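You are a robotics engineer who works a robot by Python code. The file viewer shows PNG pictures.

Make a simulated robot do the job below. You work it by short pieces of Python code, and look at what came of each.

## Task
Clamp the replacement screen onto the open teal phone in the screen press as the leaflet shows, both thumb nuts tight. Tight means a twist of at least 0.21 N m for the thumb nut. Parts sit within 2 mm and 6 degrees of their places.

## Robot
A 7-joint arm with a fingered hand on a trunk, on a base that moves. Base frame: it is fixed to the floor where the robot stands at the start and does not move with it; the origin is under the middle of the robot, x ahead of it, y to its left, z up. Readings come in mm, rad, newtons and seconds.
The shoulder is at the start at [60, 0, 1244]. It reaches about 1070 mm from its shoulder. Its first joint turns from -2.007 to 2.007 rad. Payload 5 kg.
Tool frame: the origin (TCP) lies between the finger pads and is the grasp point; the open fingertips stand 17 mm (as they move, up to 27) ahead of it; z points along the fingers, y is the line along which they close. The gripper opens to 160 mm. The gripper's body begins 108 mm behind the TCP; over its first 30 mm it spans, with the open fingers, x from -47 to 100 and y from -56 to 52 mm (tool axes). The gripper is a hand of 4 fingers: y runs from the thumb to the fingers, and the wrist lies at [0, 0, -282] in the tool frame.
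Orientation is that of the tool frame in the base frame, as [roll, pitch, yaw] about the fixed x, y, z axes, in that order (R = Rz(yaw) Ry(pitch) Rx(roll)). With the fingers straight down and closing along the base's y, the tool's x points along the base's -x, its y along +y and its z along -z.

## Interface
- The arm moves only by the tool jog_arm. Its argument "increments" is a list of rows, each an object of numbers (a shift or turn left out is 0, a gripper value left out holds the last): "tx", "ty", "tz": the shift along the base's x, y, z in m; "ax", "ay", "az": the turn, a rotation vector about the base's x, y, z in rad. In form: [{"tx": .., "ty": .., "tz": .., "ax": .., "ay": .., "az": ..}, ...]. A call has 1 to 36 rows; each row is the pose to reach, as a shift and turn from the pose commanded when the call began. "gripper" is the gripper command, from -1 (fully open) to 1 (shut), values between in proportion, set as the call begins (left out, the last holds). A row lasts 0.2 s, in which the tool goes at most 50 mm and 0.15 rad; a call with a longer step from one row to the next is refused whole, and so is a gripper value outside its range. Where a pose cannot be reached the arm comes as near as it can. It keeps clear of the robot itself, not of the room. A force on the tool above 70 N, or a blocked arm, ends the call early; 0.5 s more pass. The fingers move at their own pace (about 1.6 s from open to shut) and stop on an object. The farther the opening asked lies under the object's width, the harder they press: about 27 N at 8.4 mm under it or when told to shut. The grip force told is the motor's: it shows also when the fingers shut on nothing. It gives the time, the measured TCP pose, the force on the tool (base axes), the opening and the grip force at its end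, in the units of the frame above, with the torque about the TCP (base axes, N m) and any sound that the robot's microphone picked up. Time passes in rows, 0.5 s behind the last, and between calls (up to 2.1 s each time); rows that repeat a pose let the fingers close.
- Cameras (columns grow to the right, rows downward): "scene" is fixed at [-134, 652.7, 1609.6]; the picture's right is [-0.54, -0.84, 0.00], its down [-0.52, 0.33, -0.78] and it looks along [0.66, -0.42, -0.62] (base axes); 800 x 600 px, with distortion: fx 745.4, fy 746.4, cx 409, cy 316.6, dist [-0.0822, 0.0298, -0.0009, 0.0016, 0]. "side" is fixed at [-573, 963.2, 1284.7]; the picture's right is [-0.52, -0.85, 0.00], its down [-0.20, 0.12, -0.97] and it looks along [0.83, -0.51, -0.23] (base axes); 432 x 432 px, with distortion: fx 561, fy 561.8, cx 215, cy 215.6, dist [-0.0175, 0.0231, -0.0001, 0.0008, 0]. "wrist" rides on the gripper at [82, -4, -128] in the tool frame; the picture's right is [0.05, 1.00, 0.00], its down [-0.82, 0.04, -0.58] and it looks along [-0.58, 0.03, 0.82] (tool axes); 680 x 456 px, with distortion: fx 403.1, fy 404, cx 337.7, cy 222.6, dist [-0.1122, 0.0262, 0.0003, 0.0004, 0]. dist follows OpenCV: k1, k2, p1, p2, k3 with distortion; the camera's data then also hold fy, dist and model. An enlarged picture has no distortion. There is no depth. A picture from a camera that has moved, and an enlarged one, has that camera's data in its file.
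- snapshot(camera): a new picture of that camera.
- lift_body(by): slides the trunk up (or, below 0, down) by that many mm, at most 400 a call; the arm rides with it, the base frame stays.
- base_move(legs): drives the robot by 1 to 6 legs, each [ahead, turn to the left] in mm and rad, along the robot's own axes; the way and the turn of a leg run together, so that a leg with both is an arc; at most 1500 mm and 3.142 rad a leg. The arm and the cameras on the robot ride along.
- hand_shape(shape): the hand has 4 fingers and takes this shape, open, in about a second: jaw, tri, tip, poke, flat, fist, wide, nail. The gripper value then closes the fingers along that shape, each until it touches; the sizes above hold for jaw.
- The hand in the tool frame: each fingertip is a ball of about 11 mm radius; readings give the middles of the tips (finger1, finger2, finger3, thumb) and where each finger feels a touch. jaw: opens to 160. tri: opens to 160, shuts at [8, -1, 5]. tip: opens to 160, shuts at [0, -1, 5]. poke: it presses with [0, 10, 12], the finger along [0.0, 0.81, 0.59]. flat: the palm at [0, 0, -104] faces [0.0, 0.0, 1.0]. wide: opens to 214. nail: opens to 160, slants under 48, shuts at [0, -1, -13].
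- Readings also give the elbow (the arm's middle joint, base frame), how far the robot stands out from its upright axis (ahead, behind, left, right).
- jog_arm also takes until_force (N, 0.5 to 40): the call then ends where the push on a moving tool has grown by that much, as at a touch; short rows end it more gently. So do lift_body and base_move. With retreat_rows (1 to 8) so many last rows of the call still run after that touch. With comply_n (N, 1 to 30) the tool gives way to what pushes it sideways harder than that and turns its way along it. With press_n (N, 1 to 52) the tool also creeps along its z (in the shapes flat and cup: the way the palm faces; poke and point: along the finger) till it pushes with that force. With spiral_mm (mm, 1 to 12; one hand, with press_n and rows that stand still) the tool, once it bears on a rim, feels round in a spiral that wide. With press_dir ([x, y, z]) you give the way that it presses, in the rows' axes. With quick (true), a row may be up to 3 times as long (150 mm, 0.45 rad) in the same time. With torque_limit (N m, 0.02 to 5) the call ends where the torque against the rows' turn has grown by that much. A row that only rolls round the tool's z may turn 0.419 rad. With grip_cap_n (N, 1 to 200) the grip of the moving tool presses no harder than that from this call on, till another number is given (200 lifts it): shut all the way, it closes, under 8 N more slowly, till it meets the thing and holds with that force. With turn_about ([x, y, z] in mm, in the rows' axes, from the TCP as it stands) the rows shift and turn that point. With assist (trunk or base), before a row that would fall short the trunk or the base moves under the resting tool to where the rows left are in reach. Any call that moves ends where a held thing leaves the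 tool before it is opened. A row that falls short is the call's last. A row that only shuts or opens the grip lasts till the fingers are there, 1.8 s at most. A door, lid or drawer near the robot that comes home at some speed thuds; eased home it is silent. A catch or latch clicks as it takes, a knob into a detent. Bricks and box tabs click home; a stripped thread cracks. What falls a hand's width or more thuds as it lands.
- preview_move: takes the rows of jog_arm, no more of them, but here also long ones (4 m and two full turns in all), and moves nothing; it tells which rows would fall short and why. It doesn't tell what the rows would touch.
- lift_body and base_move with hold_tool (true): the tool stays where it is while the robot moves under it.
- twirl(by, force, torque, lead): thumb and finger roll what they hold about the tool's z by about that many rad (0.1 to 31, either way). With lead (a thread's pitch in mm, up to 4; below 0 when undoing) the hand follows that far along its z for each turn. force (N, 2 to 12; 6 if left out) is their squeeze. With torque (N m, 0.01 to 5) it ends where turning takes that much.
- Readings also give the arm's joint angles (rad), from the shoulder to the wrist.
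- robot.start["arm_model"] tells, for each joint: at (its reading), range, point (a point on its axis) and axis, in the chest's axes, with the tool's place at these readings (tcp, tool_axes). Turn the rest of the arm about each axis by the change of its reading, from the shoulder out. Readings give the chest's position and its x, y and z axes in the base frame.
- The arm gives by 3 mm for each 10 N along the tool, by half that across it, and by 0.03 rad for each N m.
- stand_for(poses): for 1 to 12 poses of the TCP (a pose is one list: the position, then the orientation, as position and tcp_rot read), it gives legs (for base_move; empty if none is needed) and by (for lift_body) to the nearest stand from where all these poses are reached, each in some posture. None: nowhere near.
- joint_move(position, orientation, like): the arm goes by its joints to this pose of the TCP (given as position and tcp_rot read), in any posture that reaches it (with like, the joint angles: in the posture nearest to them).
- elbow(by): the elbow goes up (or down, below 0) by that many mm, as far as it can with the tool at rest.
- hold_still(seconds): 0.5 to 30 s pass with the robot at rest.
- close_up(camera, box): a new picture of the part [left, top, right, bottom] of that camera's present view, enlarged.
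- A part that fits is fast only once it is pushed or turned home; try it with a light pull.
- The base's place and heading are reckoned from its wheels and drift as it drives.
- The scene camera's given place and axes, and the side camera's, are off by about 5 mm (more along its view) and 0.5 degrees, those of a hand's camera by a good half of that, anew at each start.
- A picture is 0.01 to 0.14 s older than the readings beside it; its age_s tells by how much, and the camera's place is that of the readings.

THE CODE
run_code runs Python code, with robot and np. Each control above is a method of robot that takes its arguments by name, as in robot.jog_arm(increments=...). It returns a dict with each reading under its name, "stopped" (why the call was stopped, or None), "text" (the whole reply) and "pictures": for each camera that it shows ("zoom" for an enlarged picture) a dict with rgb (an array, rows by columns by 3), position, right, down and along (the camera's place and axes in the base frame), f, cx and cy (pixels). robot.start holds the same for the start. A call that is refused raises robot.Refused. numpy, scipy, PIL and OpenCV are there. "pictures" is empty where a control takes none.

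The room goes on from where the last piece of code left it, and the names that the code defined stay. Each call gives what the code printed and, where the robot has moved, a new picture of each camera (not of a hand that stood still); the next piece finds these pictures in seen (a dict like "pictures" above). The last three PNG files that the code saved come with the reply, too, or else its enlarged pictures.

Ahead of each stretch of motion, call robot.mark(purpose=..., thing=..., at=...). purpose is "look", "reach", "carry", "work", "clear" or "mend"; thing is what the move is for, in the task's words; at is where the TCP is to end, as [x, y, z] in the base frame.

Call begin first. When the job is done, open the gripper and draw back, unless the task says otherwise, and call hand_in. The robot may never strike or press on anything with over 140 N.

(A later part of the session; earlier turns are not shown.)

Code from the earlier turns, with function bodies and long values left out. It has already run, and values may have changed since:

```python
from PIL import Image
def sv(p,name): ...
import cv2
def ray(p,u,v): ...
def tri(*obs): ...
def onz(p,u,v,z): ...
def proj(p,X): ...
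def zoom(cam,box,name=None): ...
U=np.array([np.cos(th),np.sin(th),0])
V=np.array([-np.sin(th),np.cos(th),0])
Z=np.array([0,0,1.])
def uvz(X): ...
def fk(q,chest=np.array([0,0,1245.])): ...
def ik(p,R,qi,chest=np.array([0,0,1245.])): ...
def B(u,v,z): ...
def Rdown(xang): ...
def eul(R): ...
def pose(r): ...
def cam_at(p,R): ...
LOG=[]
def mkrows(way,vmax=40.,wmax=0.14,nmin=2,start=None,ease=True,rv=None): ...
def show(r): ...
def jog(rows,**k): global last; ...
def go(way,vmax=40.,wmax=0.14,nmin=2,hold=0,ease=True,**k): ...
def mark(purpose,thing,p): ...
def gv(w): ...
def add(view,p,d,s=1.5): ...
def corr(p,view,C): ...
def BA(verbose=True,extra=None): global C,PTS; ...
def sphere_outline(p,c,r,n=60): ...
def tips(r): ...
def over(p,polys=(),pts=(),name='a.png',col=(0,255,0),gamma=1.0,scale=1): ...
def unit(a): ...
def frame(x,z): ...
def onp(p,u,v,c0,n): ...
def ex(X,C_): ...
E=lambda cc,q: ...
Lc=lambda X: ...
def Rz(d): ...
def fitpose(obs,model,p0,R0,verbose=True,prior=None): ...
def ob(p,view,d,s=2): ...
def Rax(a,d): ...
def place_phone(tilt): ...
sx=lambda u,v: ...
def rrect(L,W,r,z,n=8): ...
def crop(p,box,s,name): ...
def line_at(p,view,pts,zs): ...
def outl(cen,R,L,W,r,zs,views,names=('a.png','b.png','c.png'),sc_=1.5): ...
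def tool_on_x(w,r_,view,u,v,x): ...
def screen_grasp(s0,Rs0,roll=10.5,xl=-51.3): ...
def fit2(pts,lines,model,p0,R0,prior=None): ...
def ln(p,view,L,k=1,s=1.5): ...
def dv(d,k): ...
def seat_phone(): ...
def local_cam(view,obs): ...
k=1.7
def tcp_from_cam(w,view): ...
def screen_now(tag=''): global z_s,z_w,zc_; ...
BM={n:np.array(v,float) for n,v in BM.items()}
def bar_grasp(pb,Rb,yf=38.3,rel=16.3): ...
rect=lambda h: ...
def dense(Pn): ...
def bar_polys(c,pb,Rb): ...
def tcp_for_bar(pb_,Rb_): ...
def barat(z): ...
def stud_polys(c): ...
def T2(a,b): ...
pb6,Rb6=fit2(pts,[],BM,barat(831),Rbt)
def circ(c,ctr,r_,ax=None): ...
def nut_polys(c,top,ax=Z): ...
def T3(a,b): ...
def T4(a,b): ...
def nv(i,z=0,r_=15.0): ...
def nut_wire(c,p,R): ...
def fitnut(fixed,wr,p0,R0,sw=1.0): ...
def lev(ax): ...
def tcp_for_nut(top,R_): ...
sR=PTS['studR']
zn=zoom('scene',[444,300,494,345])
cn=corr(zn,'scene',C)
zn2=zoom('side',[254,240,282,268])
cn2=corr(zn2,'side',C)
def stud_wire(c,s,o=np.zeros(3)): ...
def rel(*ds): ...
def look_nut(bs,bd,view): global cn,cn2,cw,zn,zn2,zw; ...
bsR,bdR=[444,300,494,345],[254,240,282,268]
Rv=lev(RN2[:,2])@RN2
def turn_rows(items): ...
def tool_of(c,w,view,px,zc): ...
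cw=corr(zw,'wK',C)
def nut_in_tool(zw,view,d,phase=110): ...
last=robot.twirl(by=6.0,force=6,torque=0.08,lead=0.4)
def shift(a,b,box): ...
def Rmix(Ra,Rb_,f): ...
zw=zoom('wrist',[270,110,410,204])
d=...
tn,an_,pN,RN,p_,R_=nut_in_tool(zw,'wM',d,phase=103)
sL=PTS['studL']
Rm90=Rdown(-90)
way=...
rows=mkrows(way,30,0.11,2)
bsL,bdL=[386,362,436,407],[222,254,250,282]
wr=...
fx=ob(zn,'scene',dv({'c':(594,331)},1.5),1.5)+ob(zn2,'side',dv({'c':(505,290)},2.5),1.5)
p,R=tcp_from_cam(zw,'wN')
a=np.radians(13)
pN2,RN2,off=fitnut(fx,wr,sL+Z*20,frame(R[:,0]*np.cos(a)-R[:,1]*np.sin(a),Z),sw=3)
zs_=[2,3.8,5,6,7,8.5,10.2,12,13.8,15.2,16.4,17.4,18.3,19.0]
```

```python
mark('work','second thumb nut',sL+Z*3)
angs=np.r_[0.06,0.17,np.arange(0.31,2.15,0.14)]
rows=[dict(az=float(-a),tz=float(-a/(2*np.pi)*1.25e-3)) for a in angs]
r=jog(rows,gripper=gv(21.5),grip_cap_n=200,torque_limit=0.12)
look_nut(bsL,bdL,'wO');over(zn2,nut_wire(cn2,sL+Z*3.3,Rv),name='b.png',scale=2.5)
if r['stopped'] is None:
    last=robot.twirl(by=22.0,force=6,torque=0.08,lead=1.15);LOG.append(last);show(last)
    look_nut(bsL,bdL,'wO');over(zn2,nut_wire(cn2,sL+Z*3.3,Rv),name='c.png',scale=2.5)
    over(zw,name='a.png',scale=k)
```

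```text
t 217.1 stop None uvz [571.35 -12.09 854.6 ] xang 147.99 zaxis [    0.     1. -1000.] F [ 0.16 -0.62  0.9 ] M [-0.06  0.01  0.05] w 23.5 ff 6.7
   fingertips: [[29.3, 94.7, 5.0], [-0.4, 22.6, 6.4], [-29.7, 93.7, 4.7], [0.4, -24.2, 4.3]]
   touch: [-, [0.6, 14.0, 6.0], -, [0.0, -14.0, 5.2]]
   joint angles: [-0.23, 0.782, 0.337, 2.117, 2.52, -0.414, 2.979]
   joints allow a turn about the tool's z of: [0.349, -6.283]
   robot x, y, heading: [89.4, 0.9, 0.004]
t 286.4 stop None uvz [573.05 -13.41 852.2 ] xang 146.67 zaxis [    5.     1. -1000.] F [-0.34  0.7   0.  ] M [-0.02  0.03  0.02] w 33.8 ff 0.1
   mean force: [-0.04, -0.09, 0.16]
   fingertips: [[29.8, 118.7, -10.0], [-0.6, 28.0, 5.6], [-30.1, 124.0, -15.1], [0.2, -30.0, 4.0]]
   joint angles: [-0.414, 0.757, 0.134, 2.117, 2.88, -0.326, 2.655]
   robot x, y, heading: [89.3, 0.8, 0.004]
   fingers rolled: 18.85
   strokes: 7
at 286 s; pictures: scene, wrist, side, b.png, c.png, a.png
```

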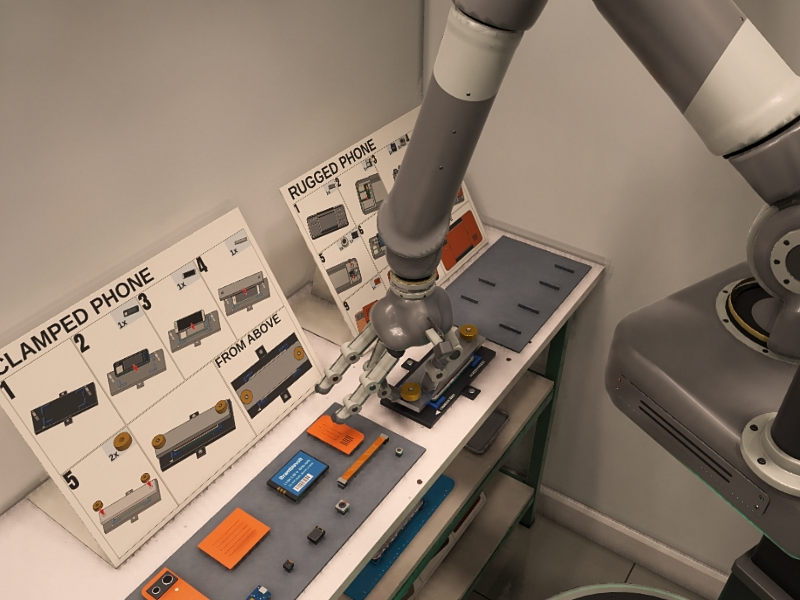

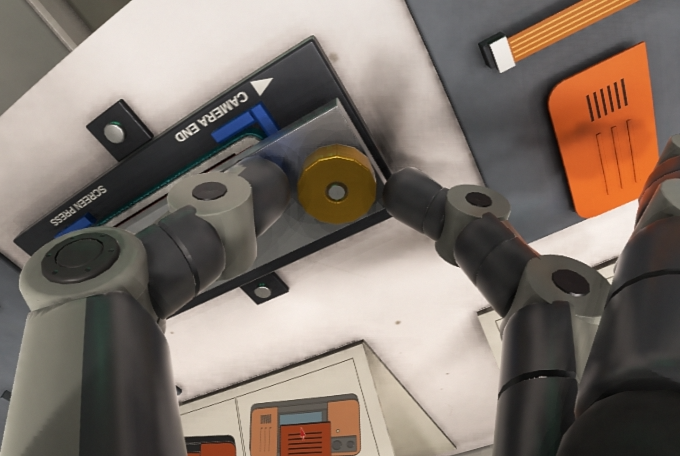

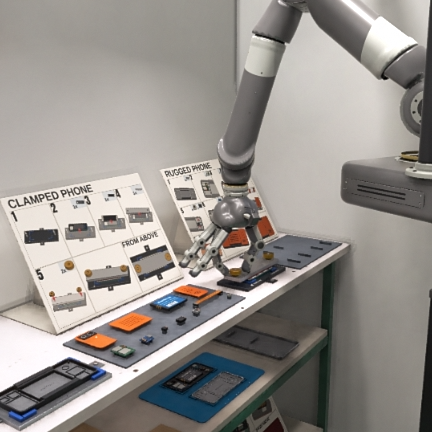

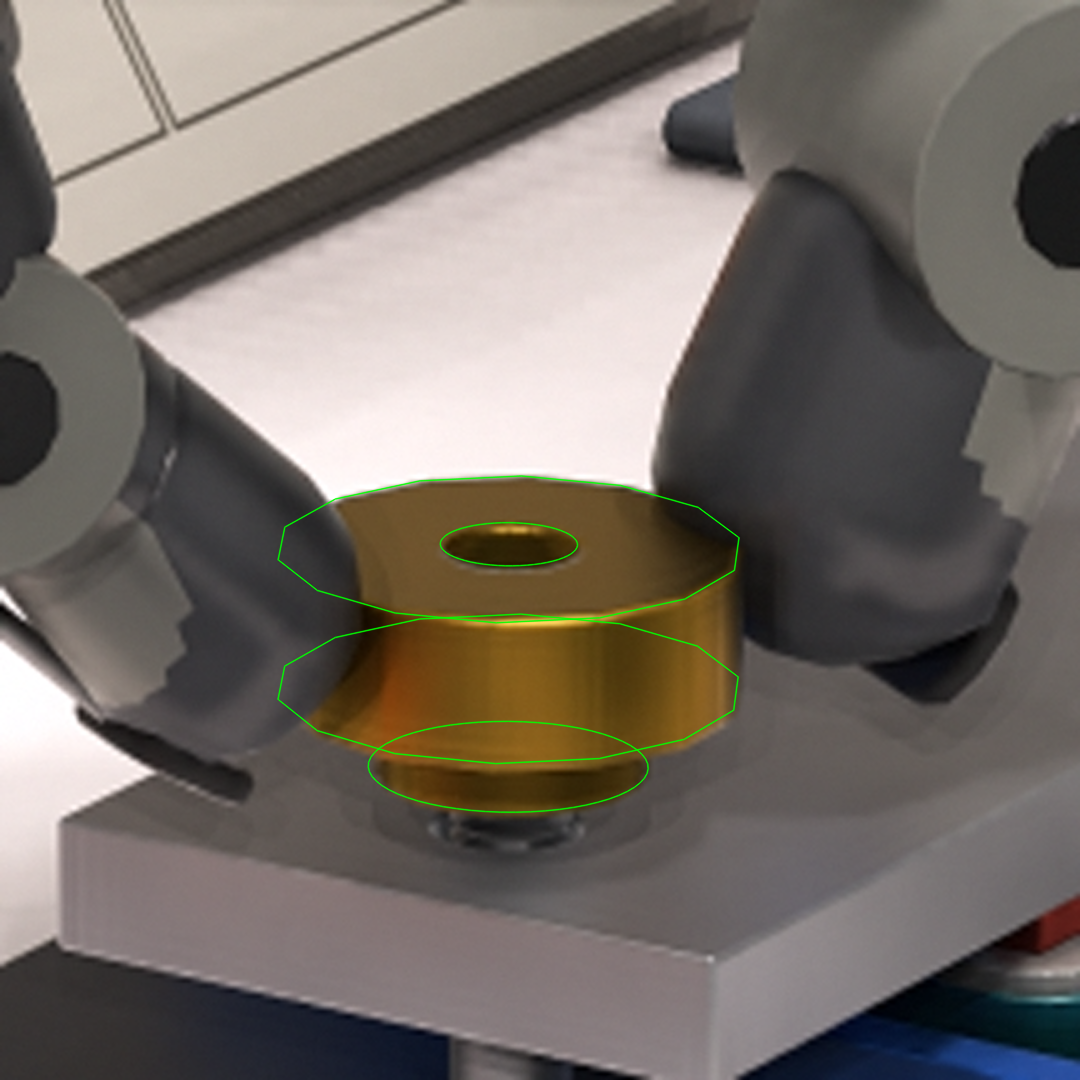

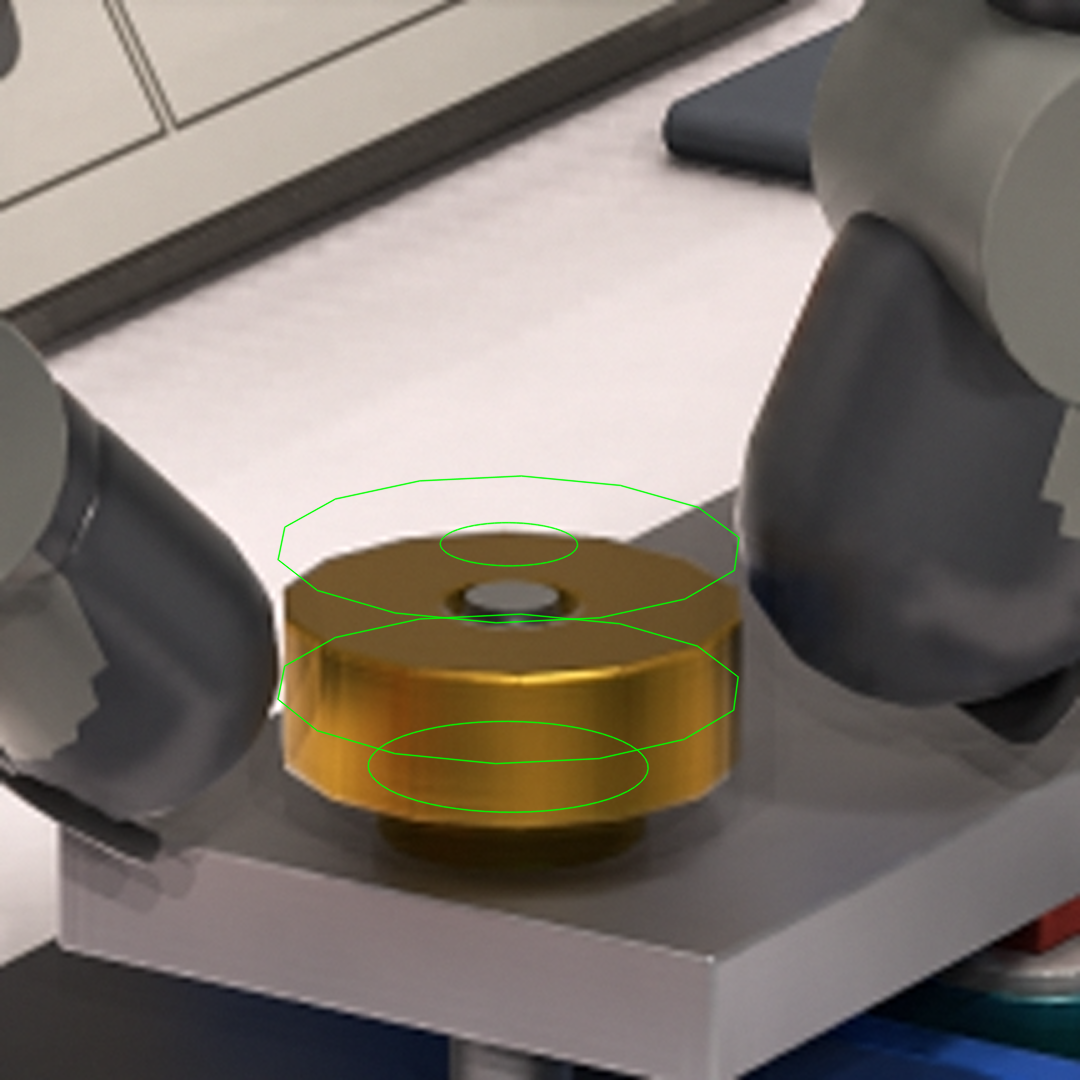

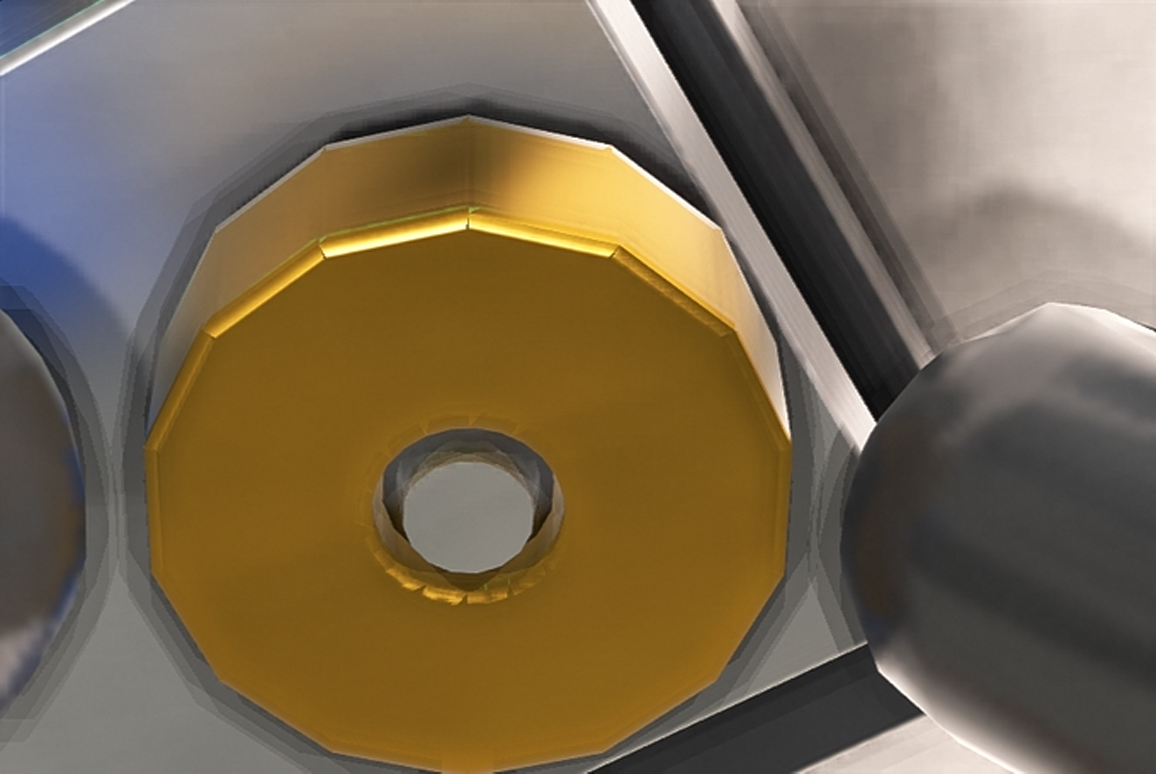

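```python
zbar2=zoom('side',[222,238,282,298])
last=robot.twirl(by=12.0,force=10,torque=0.30,lead=1.25);LOG.append(last);show(last)
look_nut(bsL,bdL,'wO');over(zn2,nut_wire(cn2,sL+Z*3.3,Rv)[3:],name='c.png',scale=2.5)
over(zw,name='a.png',scale=k)
zbar3=zoom('side',[222,238,282,298])
Image.fromarray(np.hstack([cv2.resize(z_['rgb'],None,fx=1.7,fy=1.7,interpolation=cv2.INTER_CUBIC) for z_ in(zbar2,zbar3)])).save('b.png')
```

```text
t 331.0 stop the twist at the wrist rose to the torque asked for uvz [569.42  -9.79 858.2 ] xang -149.72 zaxis [   12.    -6. -1000.] F [-0.17 -0.14 -0.7 ] M [-0.02 -0.01  0.  ] w 33.4 ff 0.0
   mean force: [-0.56, 0.45, 0.55]
   fingertips: [[30.3, 123.9, -14.6], [-0.3, 27.8, 7.5], [-29.9, 125.2, -14.6], [0.2, -30.0, 4.0]]
   joint angles: [-0.246, 0.768, 0.333, 2.136, 2.482, -0.4, 1.937]
   robot x, y, heading: [89.3, 0.8, 0.004]
   fingers rolled: 5.184
   strokes: 5
   stopped: the twist at the wrist rose to the torque asked for
at 331 s; pictures: scene, wrist, side, c.png, a.png, b.png
```

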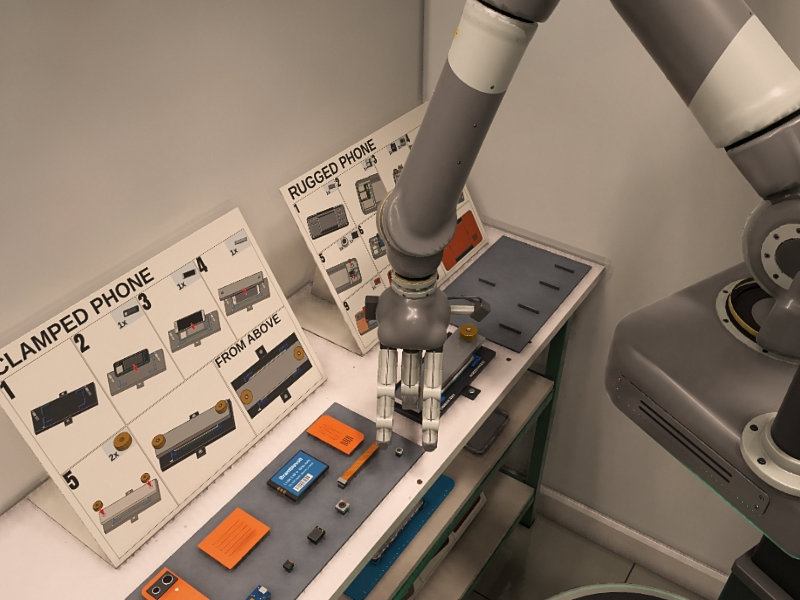

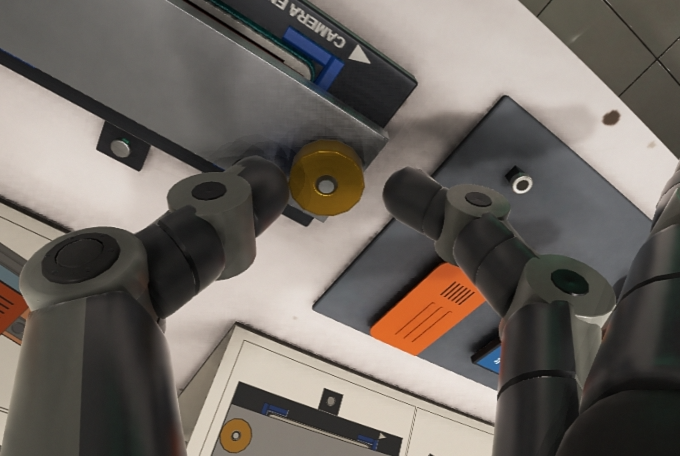

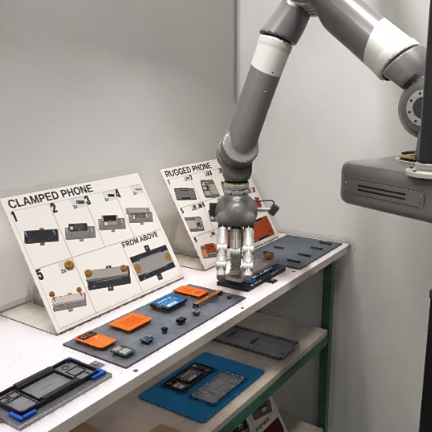

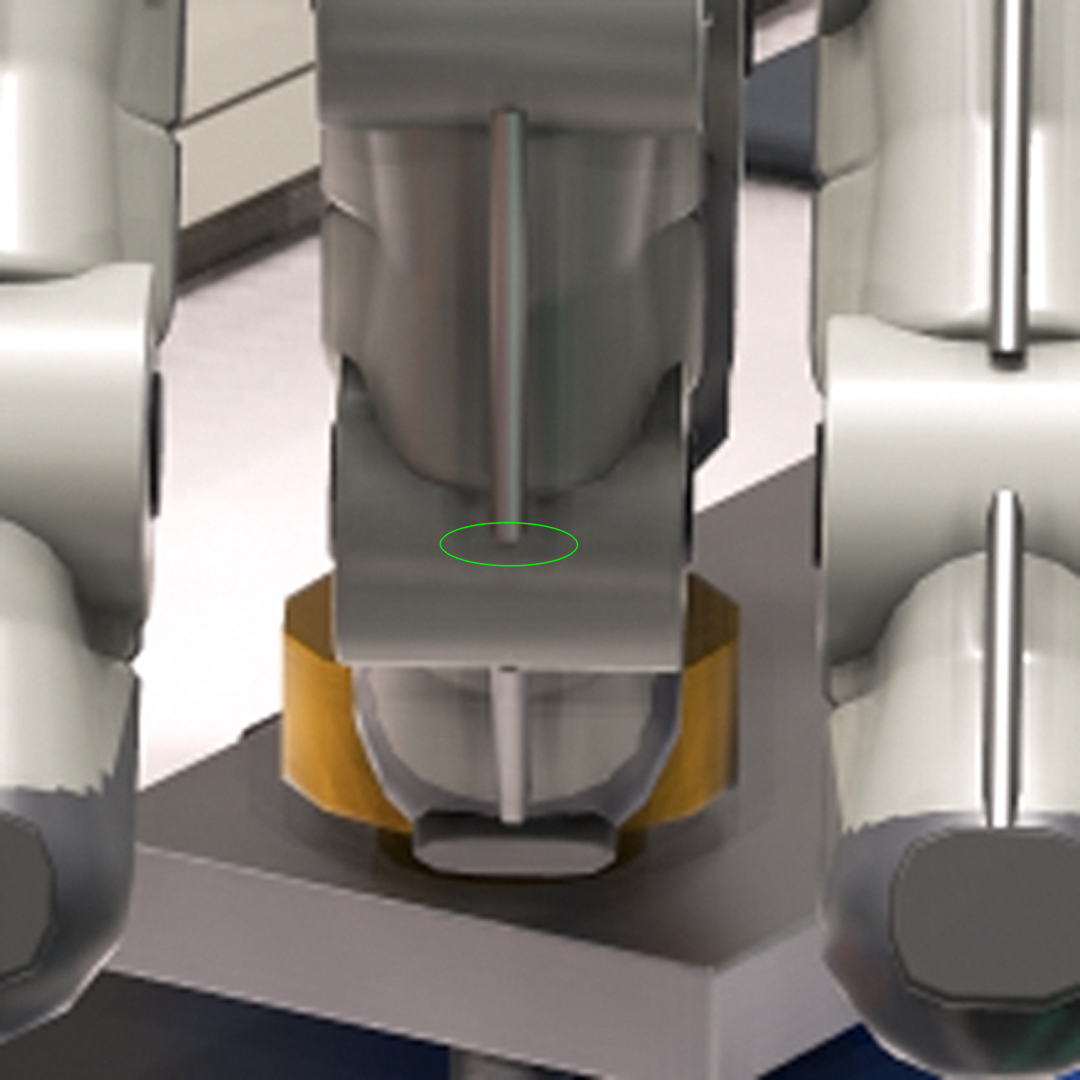

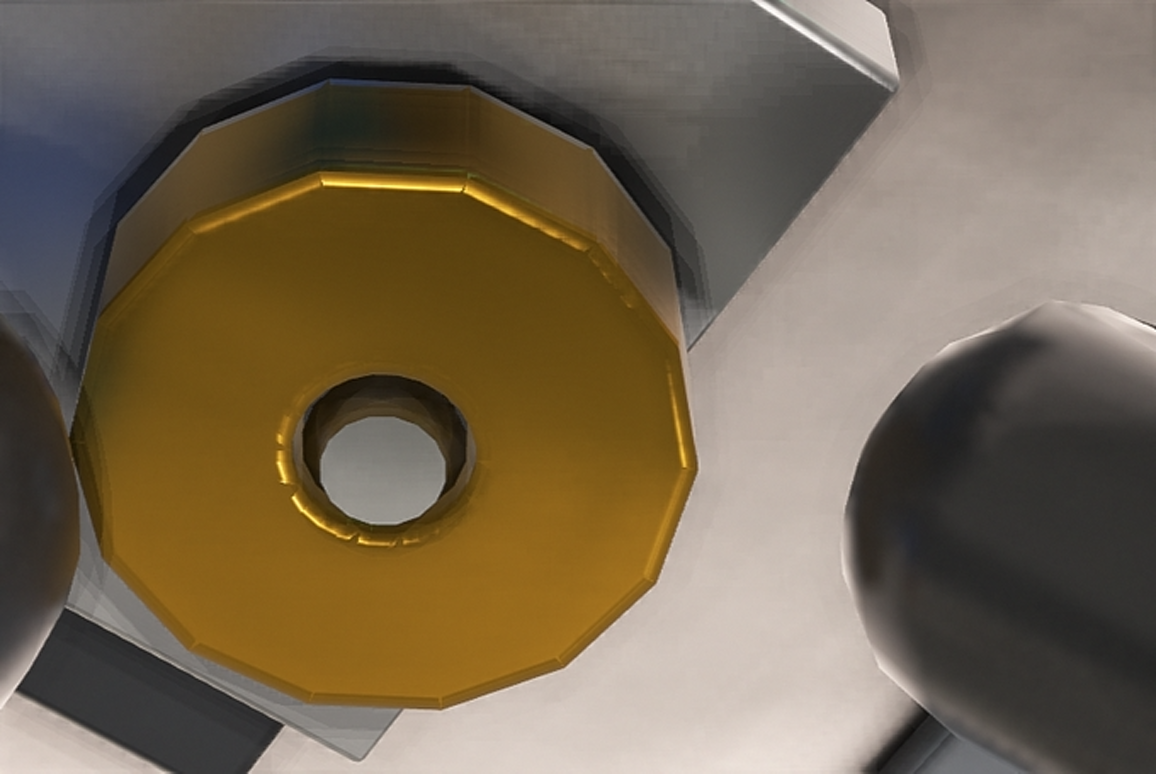

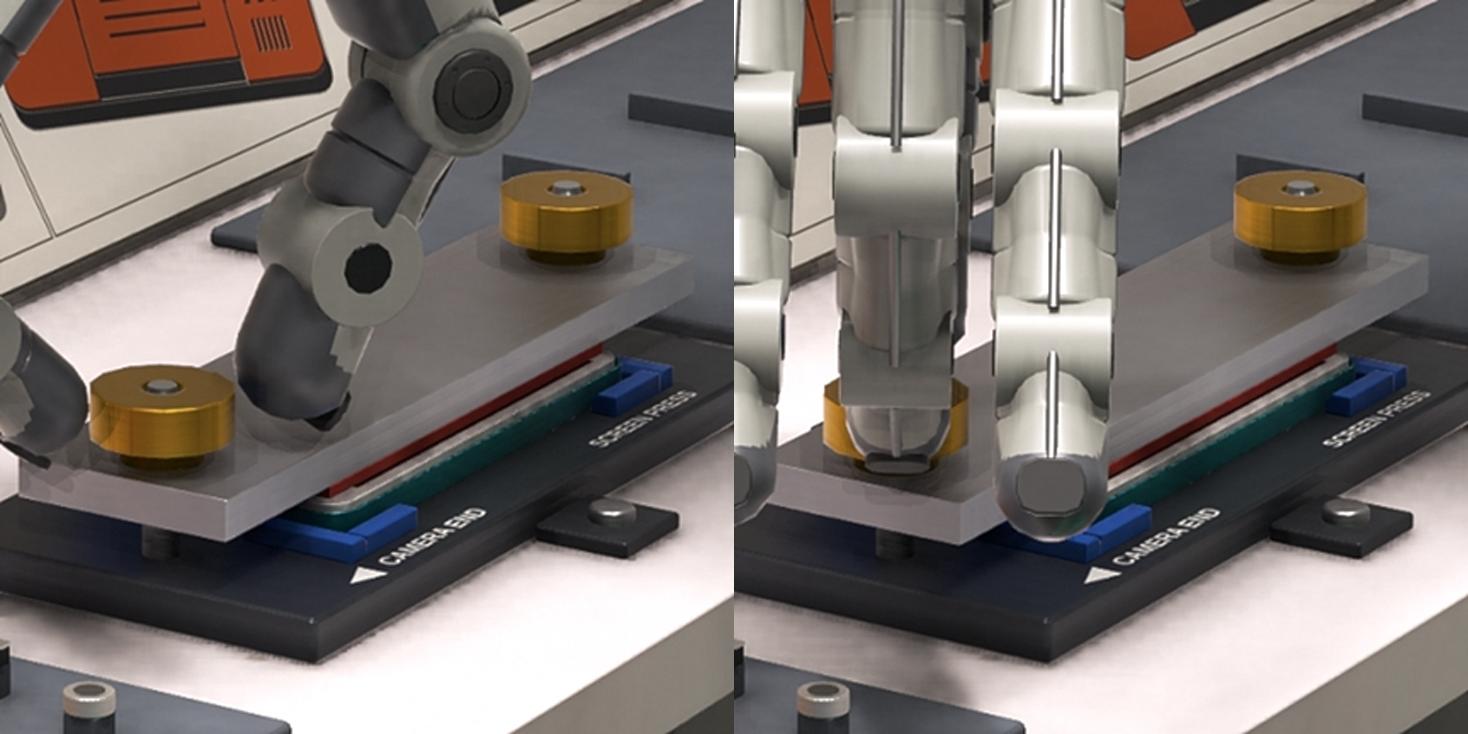

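```python
zL_after_twirl=zw
def rolled(xang,rho=3.8):
    R=Rdown(xang)
    for s in(1,-1):
        Q=Rax(R[:,0],s*rho)@R
        if Q[2,1]>0: return Q
def grip_pose(s,xang,z=843.5):
    R=rolled(xang);c=s.copy();c[2]=z;return c-R@np.array([0,0,5.35]),R
p,R=pose(last)
pR,RR=grip_pose(sR,-148)
print(uvz(pR),np.round([uvz(c) for c in RR.T],3))
way=[(p+Z*14-R[:,1]*1.5,R),(B(571,-40,882),R),(B(571,-160,882),RR),(pR+Z*20,RR),(pR+Z*3,RR)]
rows=mkrows(way,24,0.1,2);print(len(rows),robot.preview_move(increments=rows)['text'])
mark('reach','right thumb nut',pR)
r=jog(rows+[rows[-1]],gripper=gv(42))
look_nut(bsR,[254,244,282,272],'wP');over(zn2,name='c.png',scale=2.5);over(zw,name='a.png',scale=k)
zbar4=zoom('side',[222,238,282,298]);over(zbar4,name='b.png',scale=2.5)
```

```text
[ 571.49 -181.21  848.84] [[-0.85 -0.53 -0.  ]
 [-0.53  0.85  0.07]
 [-0.04  0.06 -1.  ]]
11 every row is in reach
fingertips at the last pose, as now bent (base frame): [[476.0, 113.0, 874.0], [571.0, 85.0, 847.0], [509.0, 163.0, 875.0], [620.0, 53.0, 846.0]]
t 333.8 stop None uvz [ 571.   -181.01  851.5 ] xang -147.77 zaxis [ -39.   56. -998.] F [-0.05  0.13 -0.5 ] M [-0.04  0.03  0.01] w 40.6 ff 0.1
   fingertips: [[30.3, 123.9, -14.6], [0.6, 32.7, 6.8], [-29.9, 125.2, -14.6], [-0.1, -34.4, 4.0]]
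   joint angles: [0.321, 0.873, 0.517, 2.032, 2.496, -0.581, 1.515]
   joints allow a turn about the tool's z of: [1.745, -5.236]
   robot x, y, heading: [89.3, 0.8, 0.004]
at 334 s; pictures: scene, wrist, side, c.png, a.png, b.png
```

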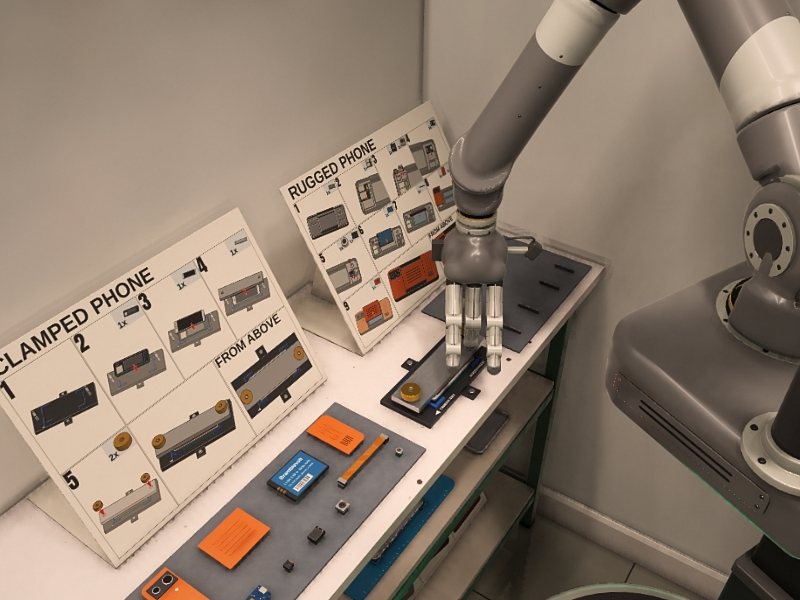

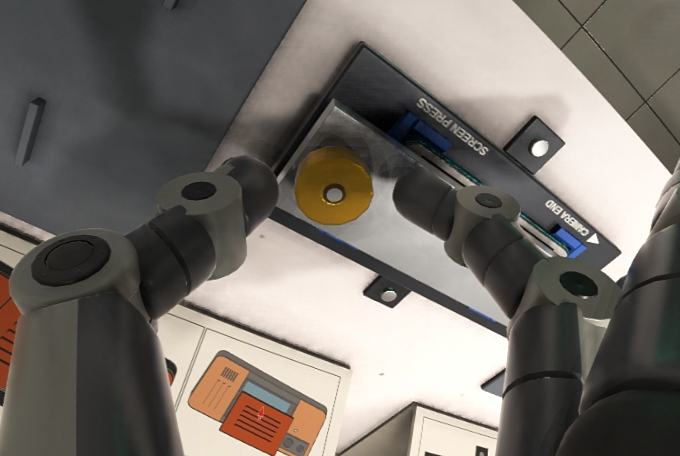

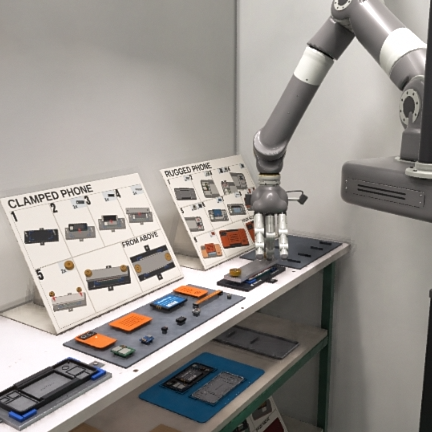

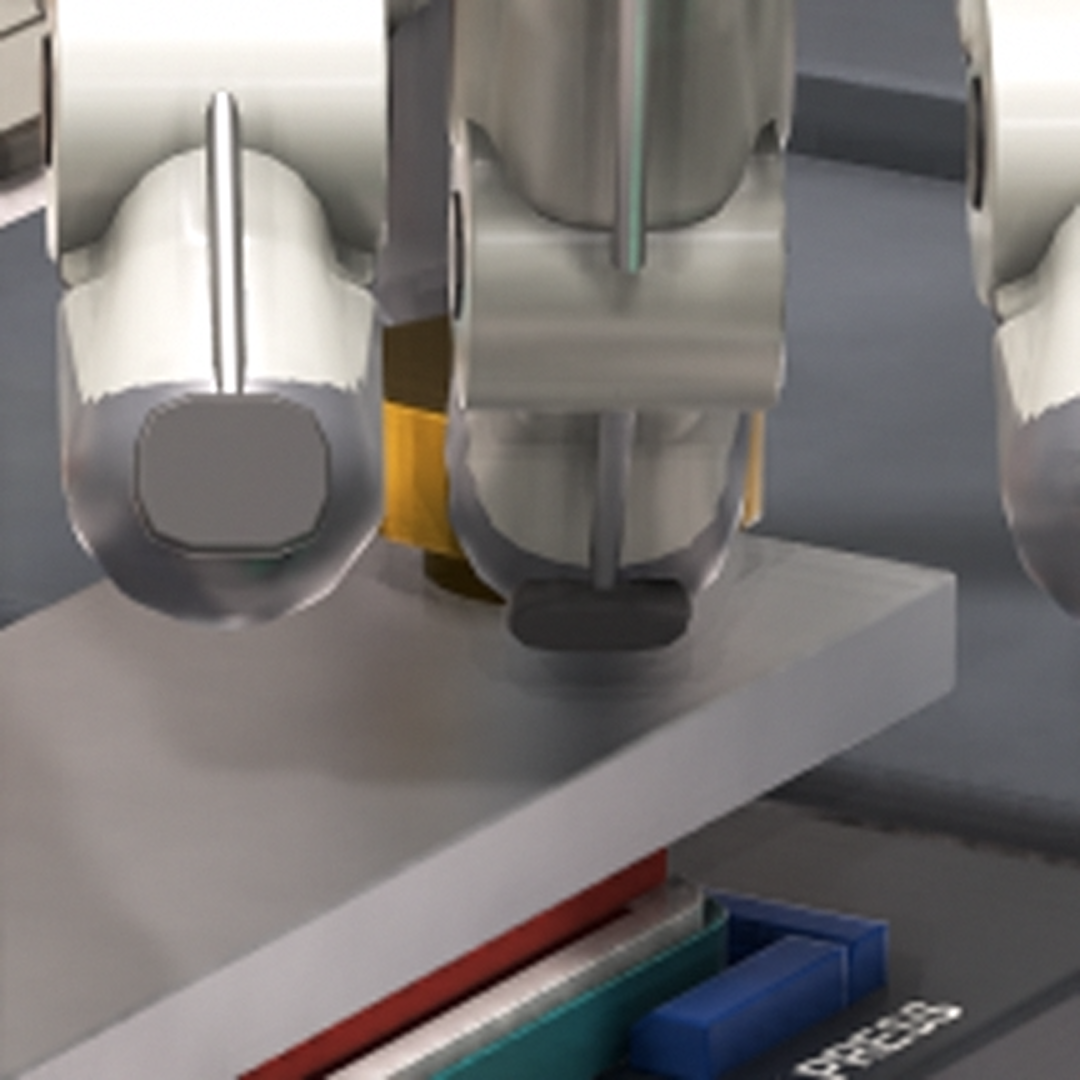

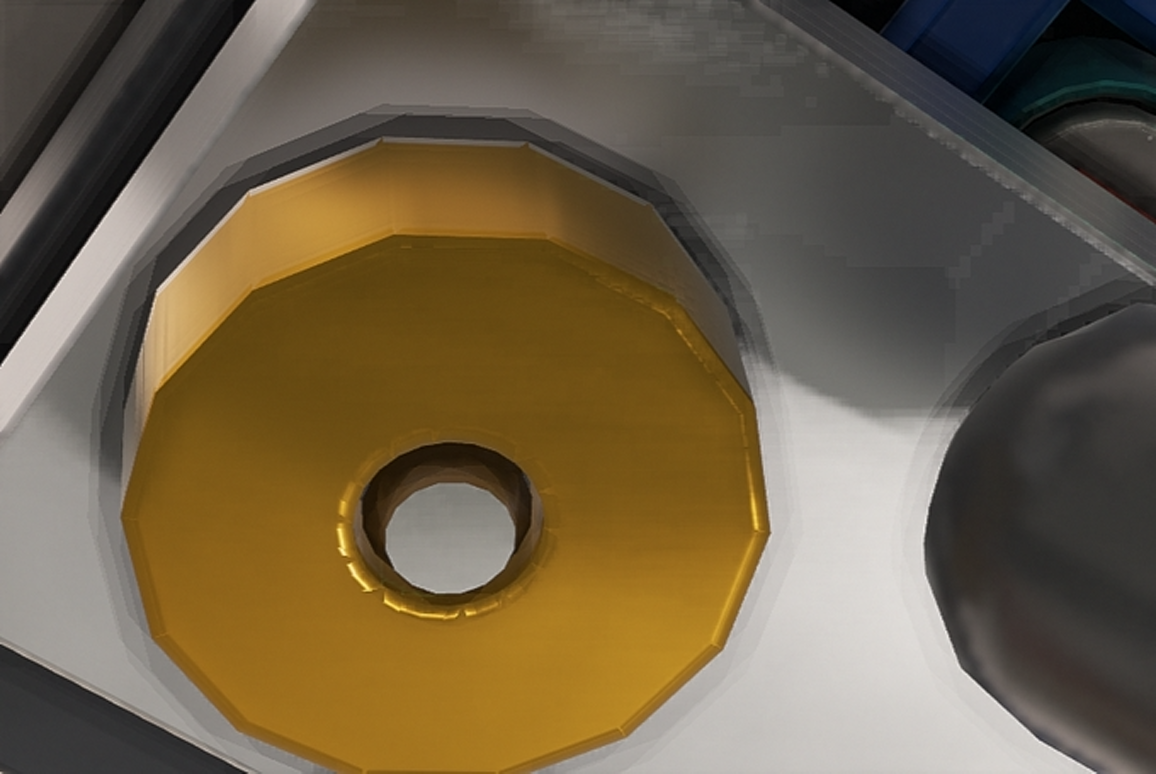

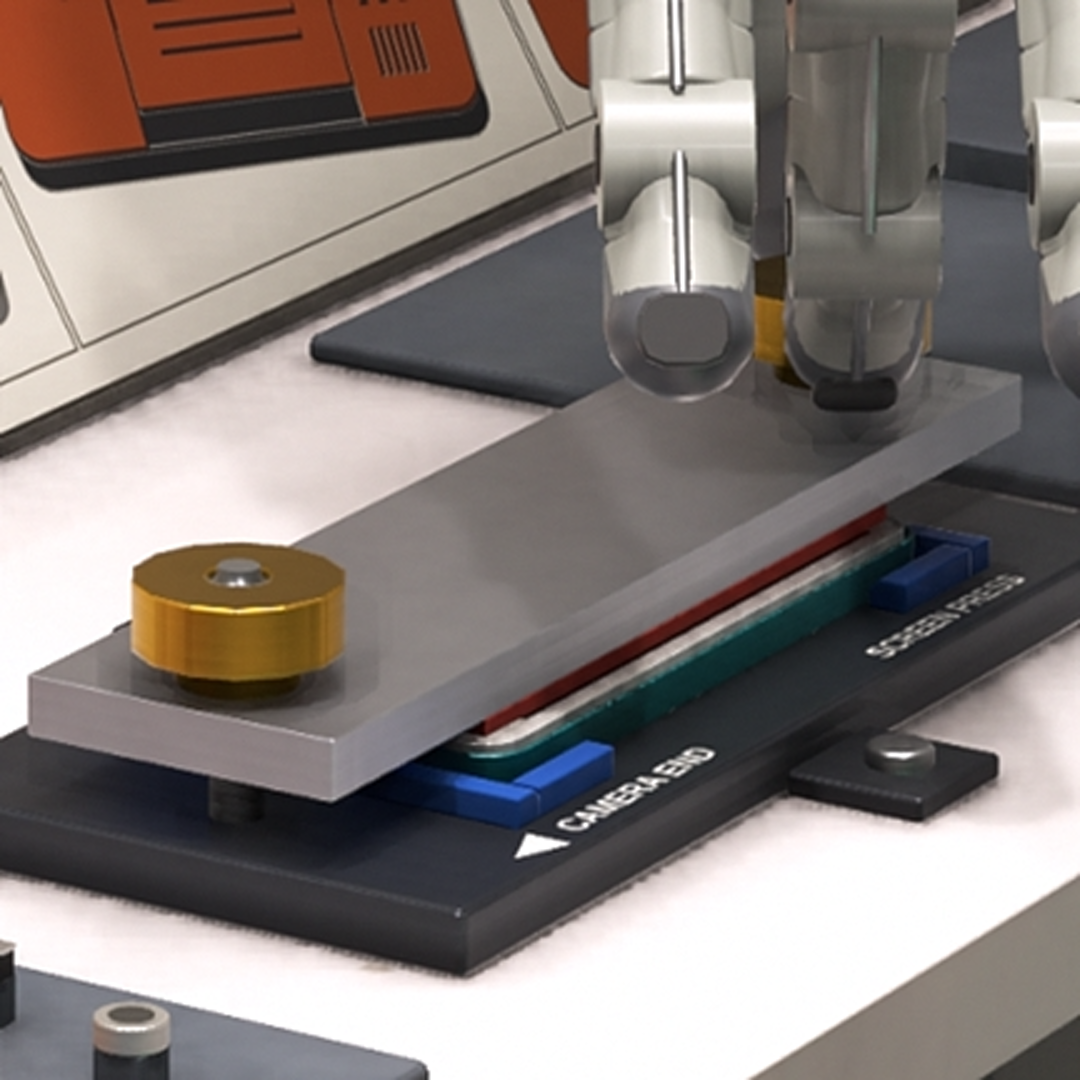

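```python
d={'v0':(394,229),'v1':(549,233),'v2':(676,299),'v3':(753,403),'v4':(770,532),'v5':(723,650),'v6':(626,737),'v9':(242,731),'v10':(153,637),'v11':(122,518),'v12':(155,392),'v13':(248,286),'b0':(381,138),'b1':(526,142),'b2':(653,205),'b13':(248,192),'b12':(156,291),'c':(448,523)}
tn_,an_,pN,RN,p,R=nut_in_tool(zw,'wP',d,phase=100)
print(tn_,an_*1000,uvz(pN),uvz(RN[:,2]*1000),uvz(p), 'pinch centre - nut',uvz(p+R@np.array([0,0,5.35])-pN))
# nail tip: on the vertical plane across the finger
tp=tips(last);o,dr=ray(cn2,598/2.5,651/2.5);yh=unit(R[:,1]*[1,1,0])
s_=((tp[1]-o)@yh+0.5)/(dr@yh);print('nail',uvz(o+s_*dr),'finger',uvz(tp[1]))
print('bar corner z',uvz(onp(cn2,955/2.5,575/2.5,pb6+Rb6@BM['bar2'],U)) if False else '')
o,dr=ray(cn2,955/2.5,575/2.5);c_=pb6+Rb6@BM['bar2'];s_=((c_-o)@dr);print('bar corner',uvz(o+s_*dr),uvz(c_))
```

```text
res [-0.6  0.3 -1.2  0.5  0.1 -0.4  1.1  0.6  0.5 -1.1  0.5 -1.3  0.5 -0.3 -1.6 -0.2 -0.7 -0.1 -0.8 -0.9 -0.3 -0.8  1.3  0.1  0.5  0.4  0.7  0.6 -0.5
  0.2  0.1  0.5 -0.   0.9  0.4  1.1]
[-0.93 -0.32  5.26] [  10.74   69.79 -997.45] [ 572.47 -180.88  848.64] [ -8.27  -2.97 999.96] [ 571.72 -181.41  853.91] pinch centre - nut [-0.96 -0.22 -0.07]
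nail [ 552.09 -153.22  835.18] finger [ 552.83 -153.35  846.96]
bar corner z 
bar corner [ 547.4  -197.52  829.85] [ 547.66 -197.49  830.15]
at 334 s; pictures: none, as the robot has not moved
```

```python
r=jog(rel((0.6,0.15,-1.9),(0.95,0.22,-3.3)),gripper=gv(36),until_force=2.0)
r=jog([dict(tx=0.0)]*5,gripper=gv(15),grip_cap_n=20)
print(np.round([uvz(t_) for t_ in tips(r)],1))
look_nut(bsR,[254,244,282,272],'wP');over(zn2,name='c.png',scale=2.5);over(zw,name='a.png',scale=k)
zR0=zw;rR0=r
```

```text
t 334.7 stop None uvz [ 571.56 -181.48  848.4 ] xang -147.77 zaxis [ -39.   56. -998.] F [-0.03 -0.31  0.5 ] M [ 0.    0.02 -0.04] w 34.5 ff 0.1
   fingertips: [[30.4, 121.7, -12.0], [0.3, 27.5, 6.2], [-30.1, 122.2, -12.0], [0.1, -30.2, 3.7]]
   joint angles: [0.316, 0.881, 0.511, 2.026, 2.491, -0.578, 1.517]
   joints allow a turn about the tool's z of: [1.745, -5.236]
   robot x, y, heading: [89.3, 0.8, 0.004]
t 336.6 stop None uvz [ 572.56 -180.73  848.8 ] xang -147.83 zaxis [ -39.   54. -998.] F [ 0.46 -0.43  0.4 ] M [-0.03 -0.05 -0.03] w 22.3 ff 19.4
   mean force: [0.24, -0.1, 0.04]
   fingertips: [[30.0, 108.6, -2.4], [-0.6, 22.3, 6.0], [-29.7, 108.2, -1.0], [0.5, -23.0, 4.6]]
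   touch: [-, [1.0, 14.2, 5.8], -, [-0.4, -13.0, 4.0]]
   joint angles: [0.316, 0.881, 0.51, 2.025, 2.489, -0.578, 1.518]
   joints allow a turn about the tool's z of: [1.745, -5.236]
   robot x, y, heading: [89.3, 0.8, 0.004]
[[ 489.6 -105.1  858.5]
 [ 561.  -161.2  844.3]
 [ 540.3  -73.6  856.9]
 [ 584.2 -200.2  842.7]]
at 337 s; pictures: scene, wrist, side, c.png, a.png
```

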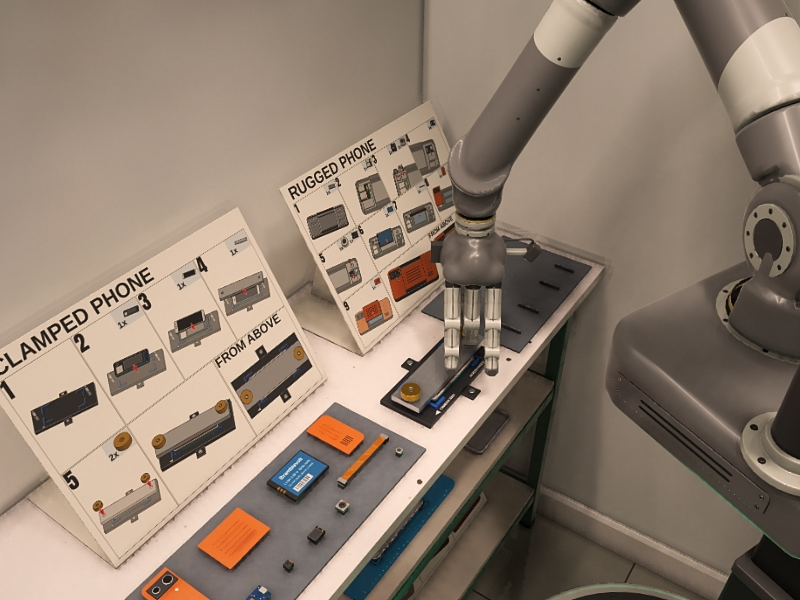

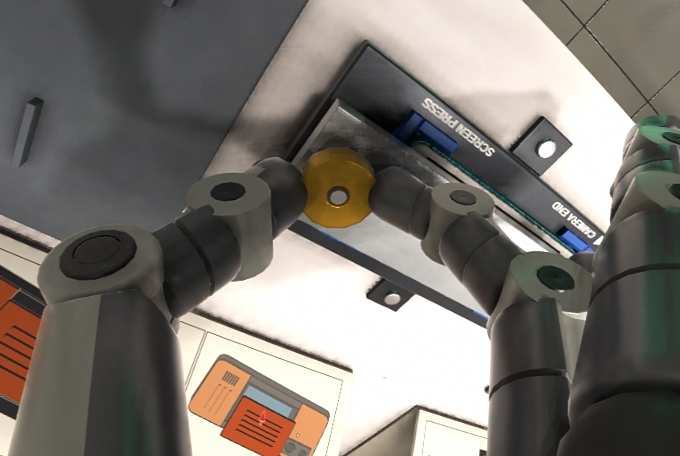

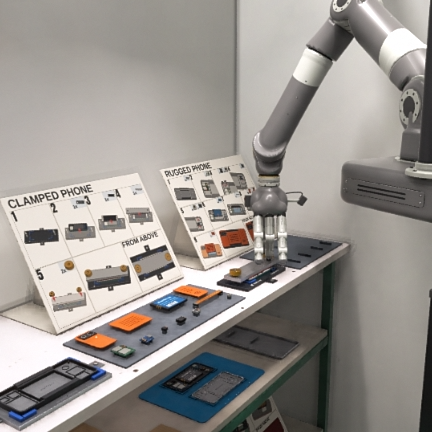

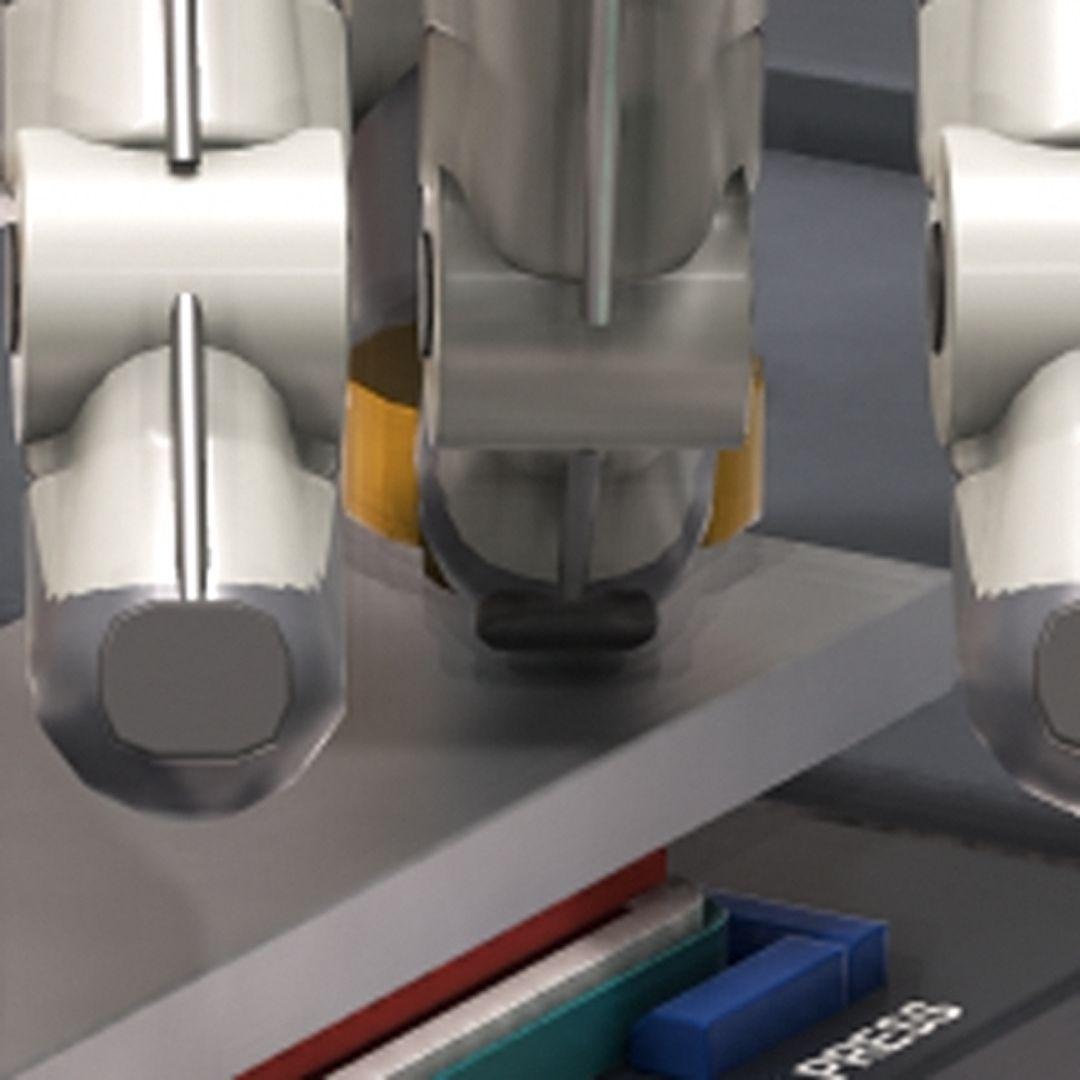

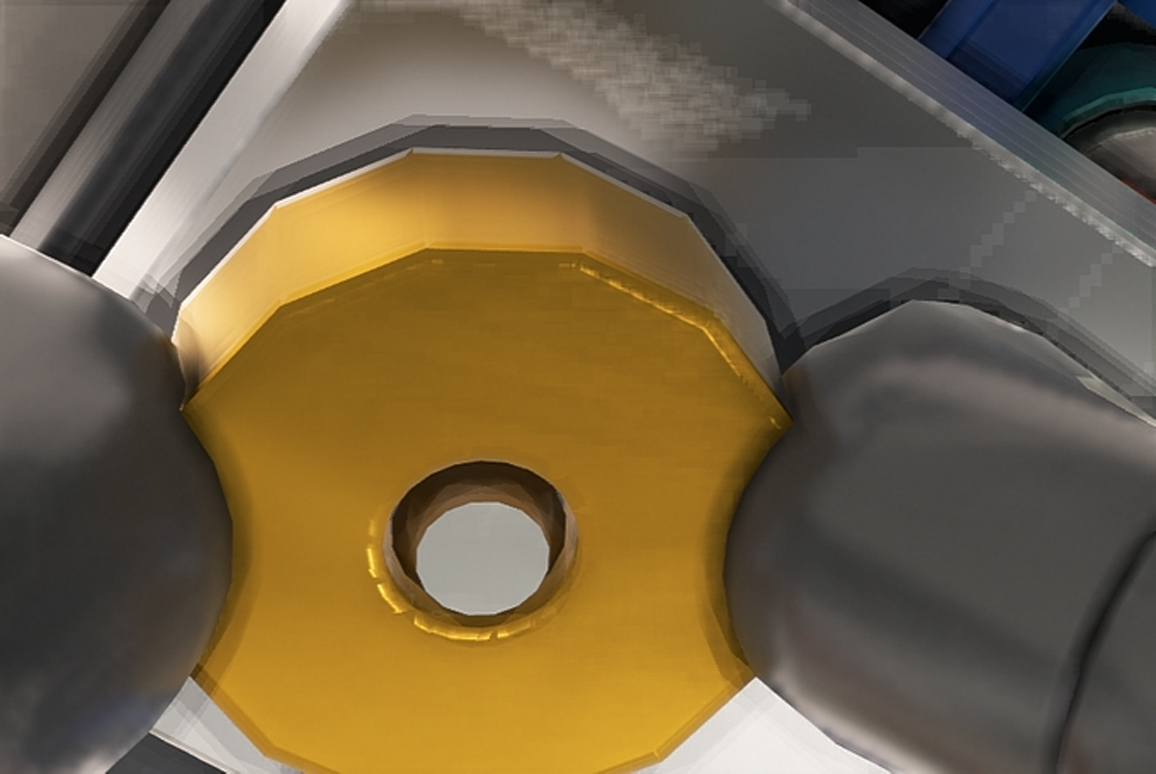

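```python
mark('work','right thumb nut',pR)
p,R=pose(last);ta=R@np.array([0.2,1.0,2.0]);ta=[float(x) for x in ta]
angs=np.arange(0.045,1.11,0.045)
r=jog([dict(az=float(-a),tz=float(-a/(2*np.pi)*1.25e-3)) for a in angs],turn_about=ta,torque_limit=0.2)
look_nut(bsR,[254,244,282,272],'wP');over(zn2,name='c.png',scale=2.5);over(zw,name='a.png',scale=k)
```

```text
t 343.6 stop stopped in row 21: the torque grew by the amount asked; the commanded pose is now the measured one uvz [ 571.29 -181.58  848.2 ] xang 159.97 zaxis [  19.   61. -998.] F [-0.89 -0.04  1.  ] M [-0.04 -0.03  0.15] w 22.2 ff 19.5
   fingertips: [[29.9, 108.4, -1.5], [-0.6, 22.3, 6.0], [-30.1, 95.8, 4.3], [0.5, -23.0, 4.6]]
   touch: [-, [0.4, 14.1, 5.5], -, [-0.7, -12.8, 4.5]]
   joint angles: [0.269, 0.84, 0.431, 2.073, 2.503, -0.436, 2.351]
   joints allow a turn about the tool's z of: [0.873, -6.109]
   robot x, y, heading: [89.3, 0.8, 0.004]
   stopped in row 21: the torque grew by the amount asked; the commanded pose is now the measured one
at 344 s; pictures: scene, wrist, side, c.png, a.png
```

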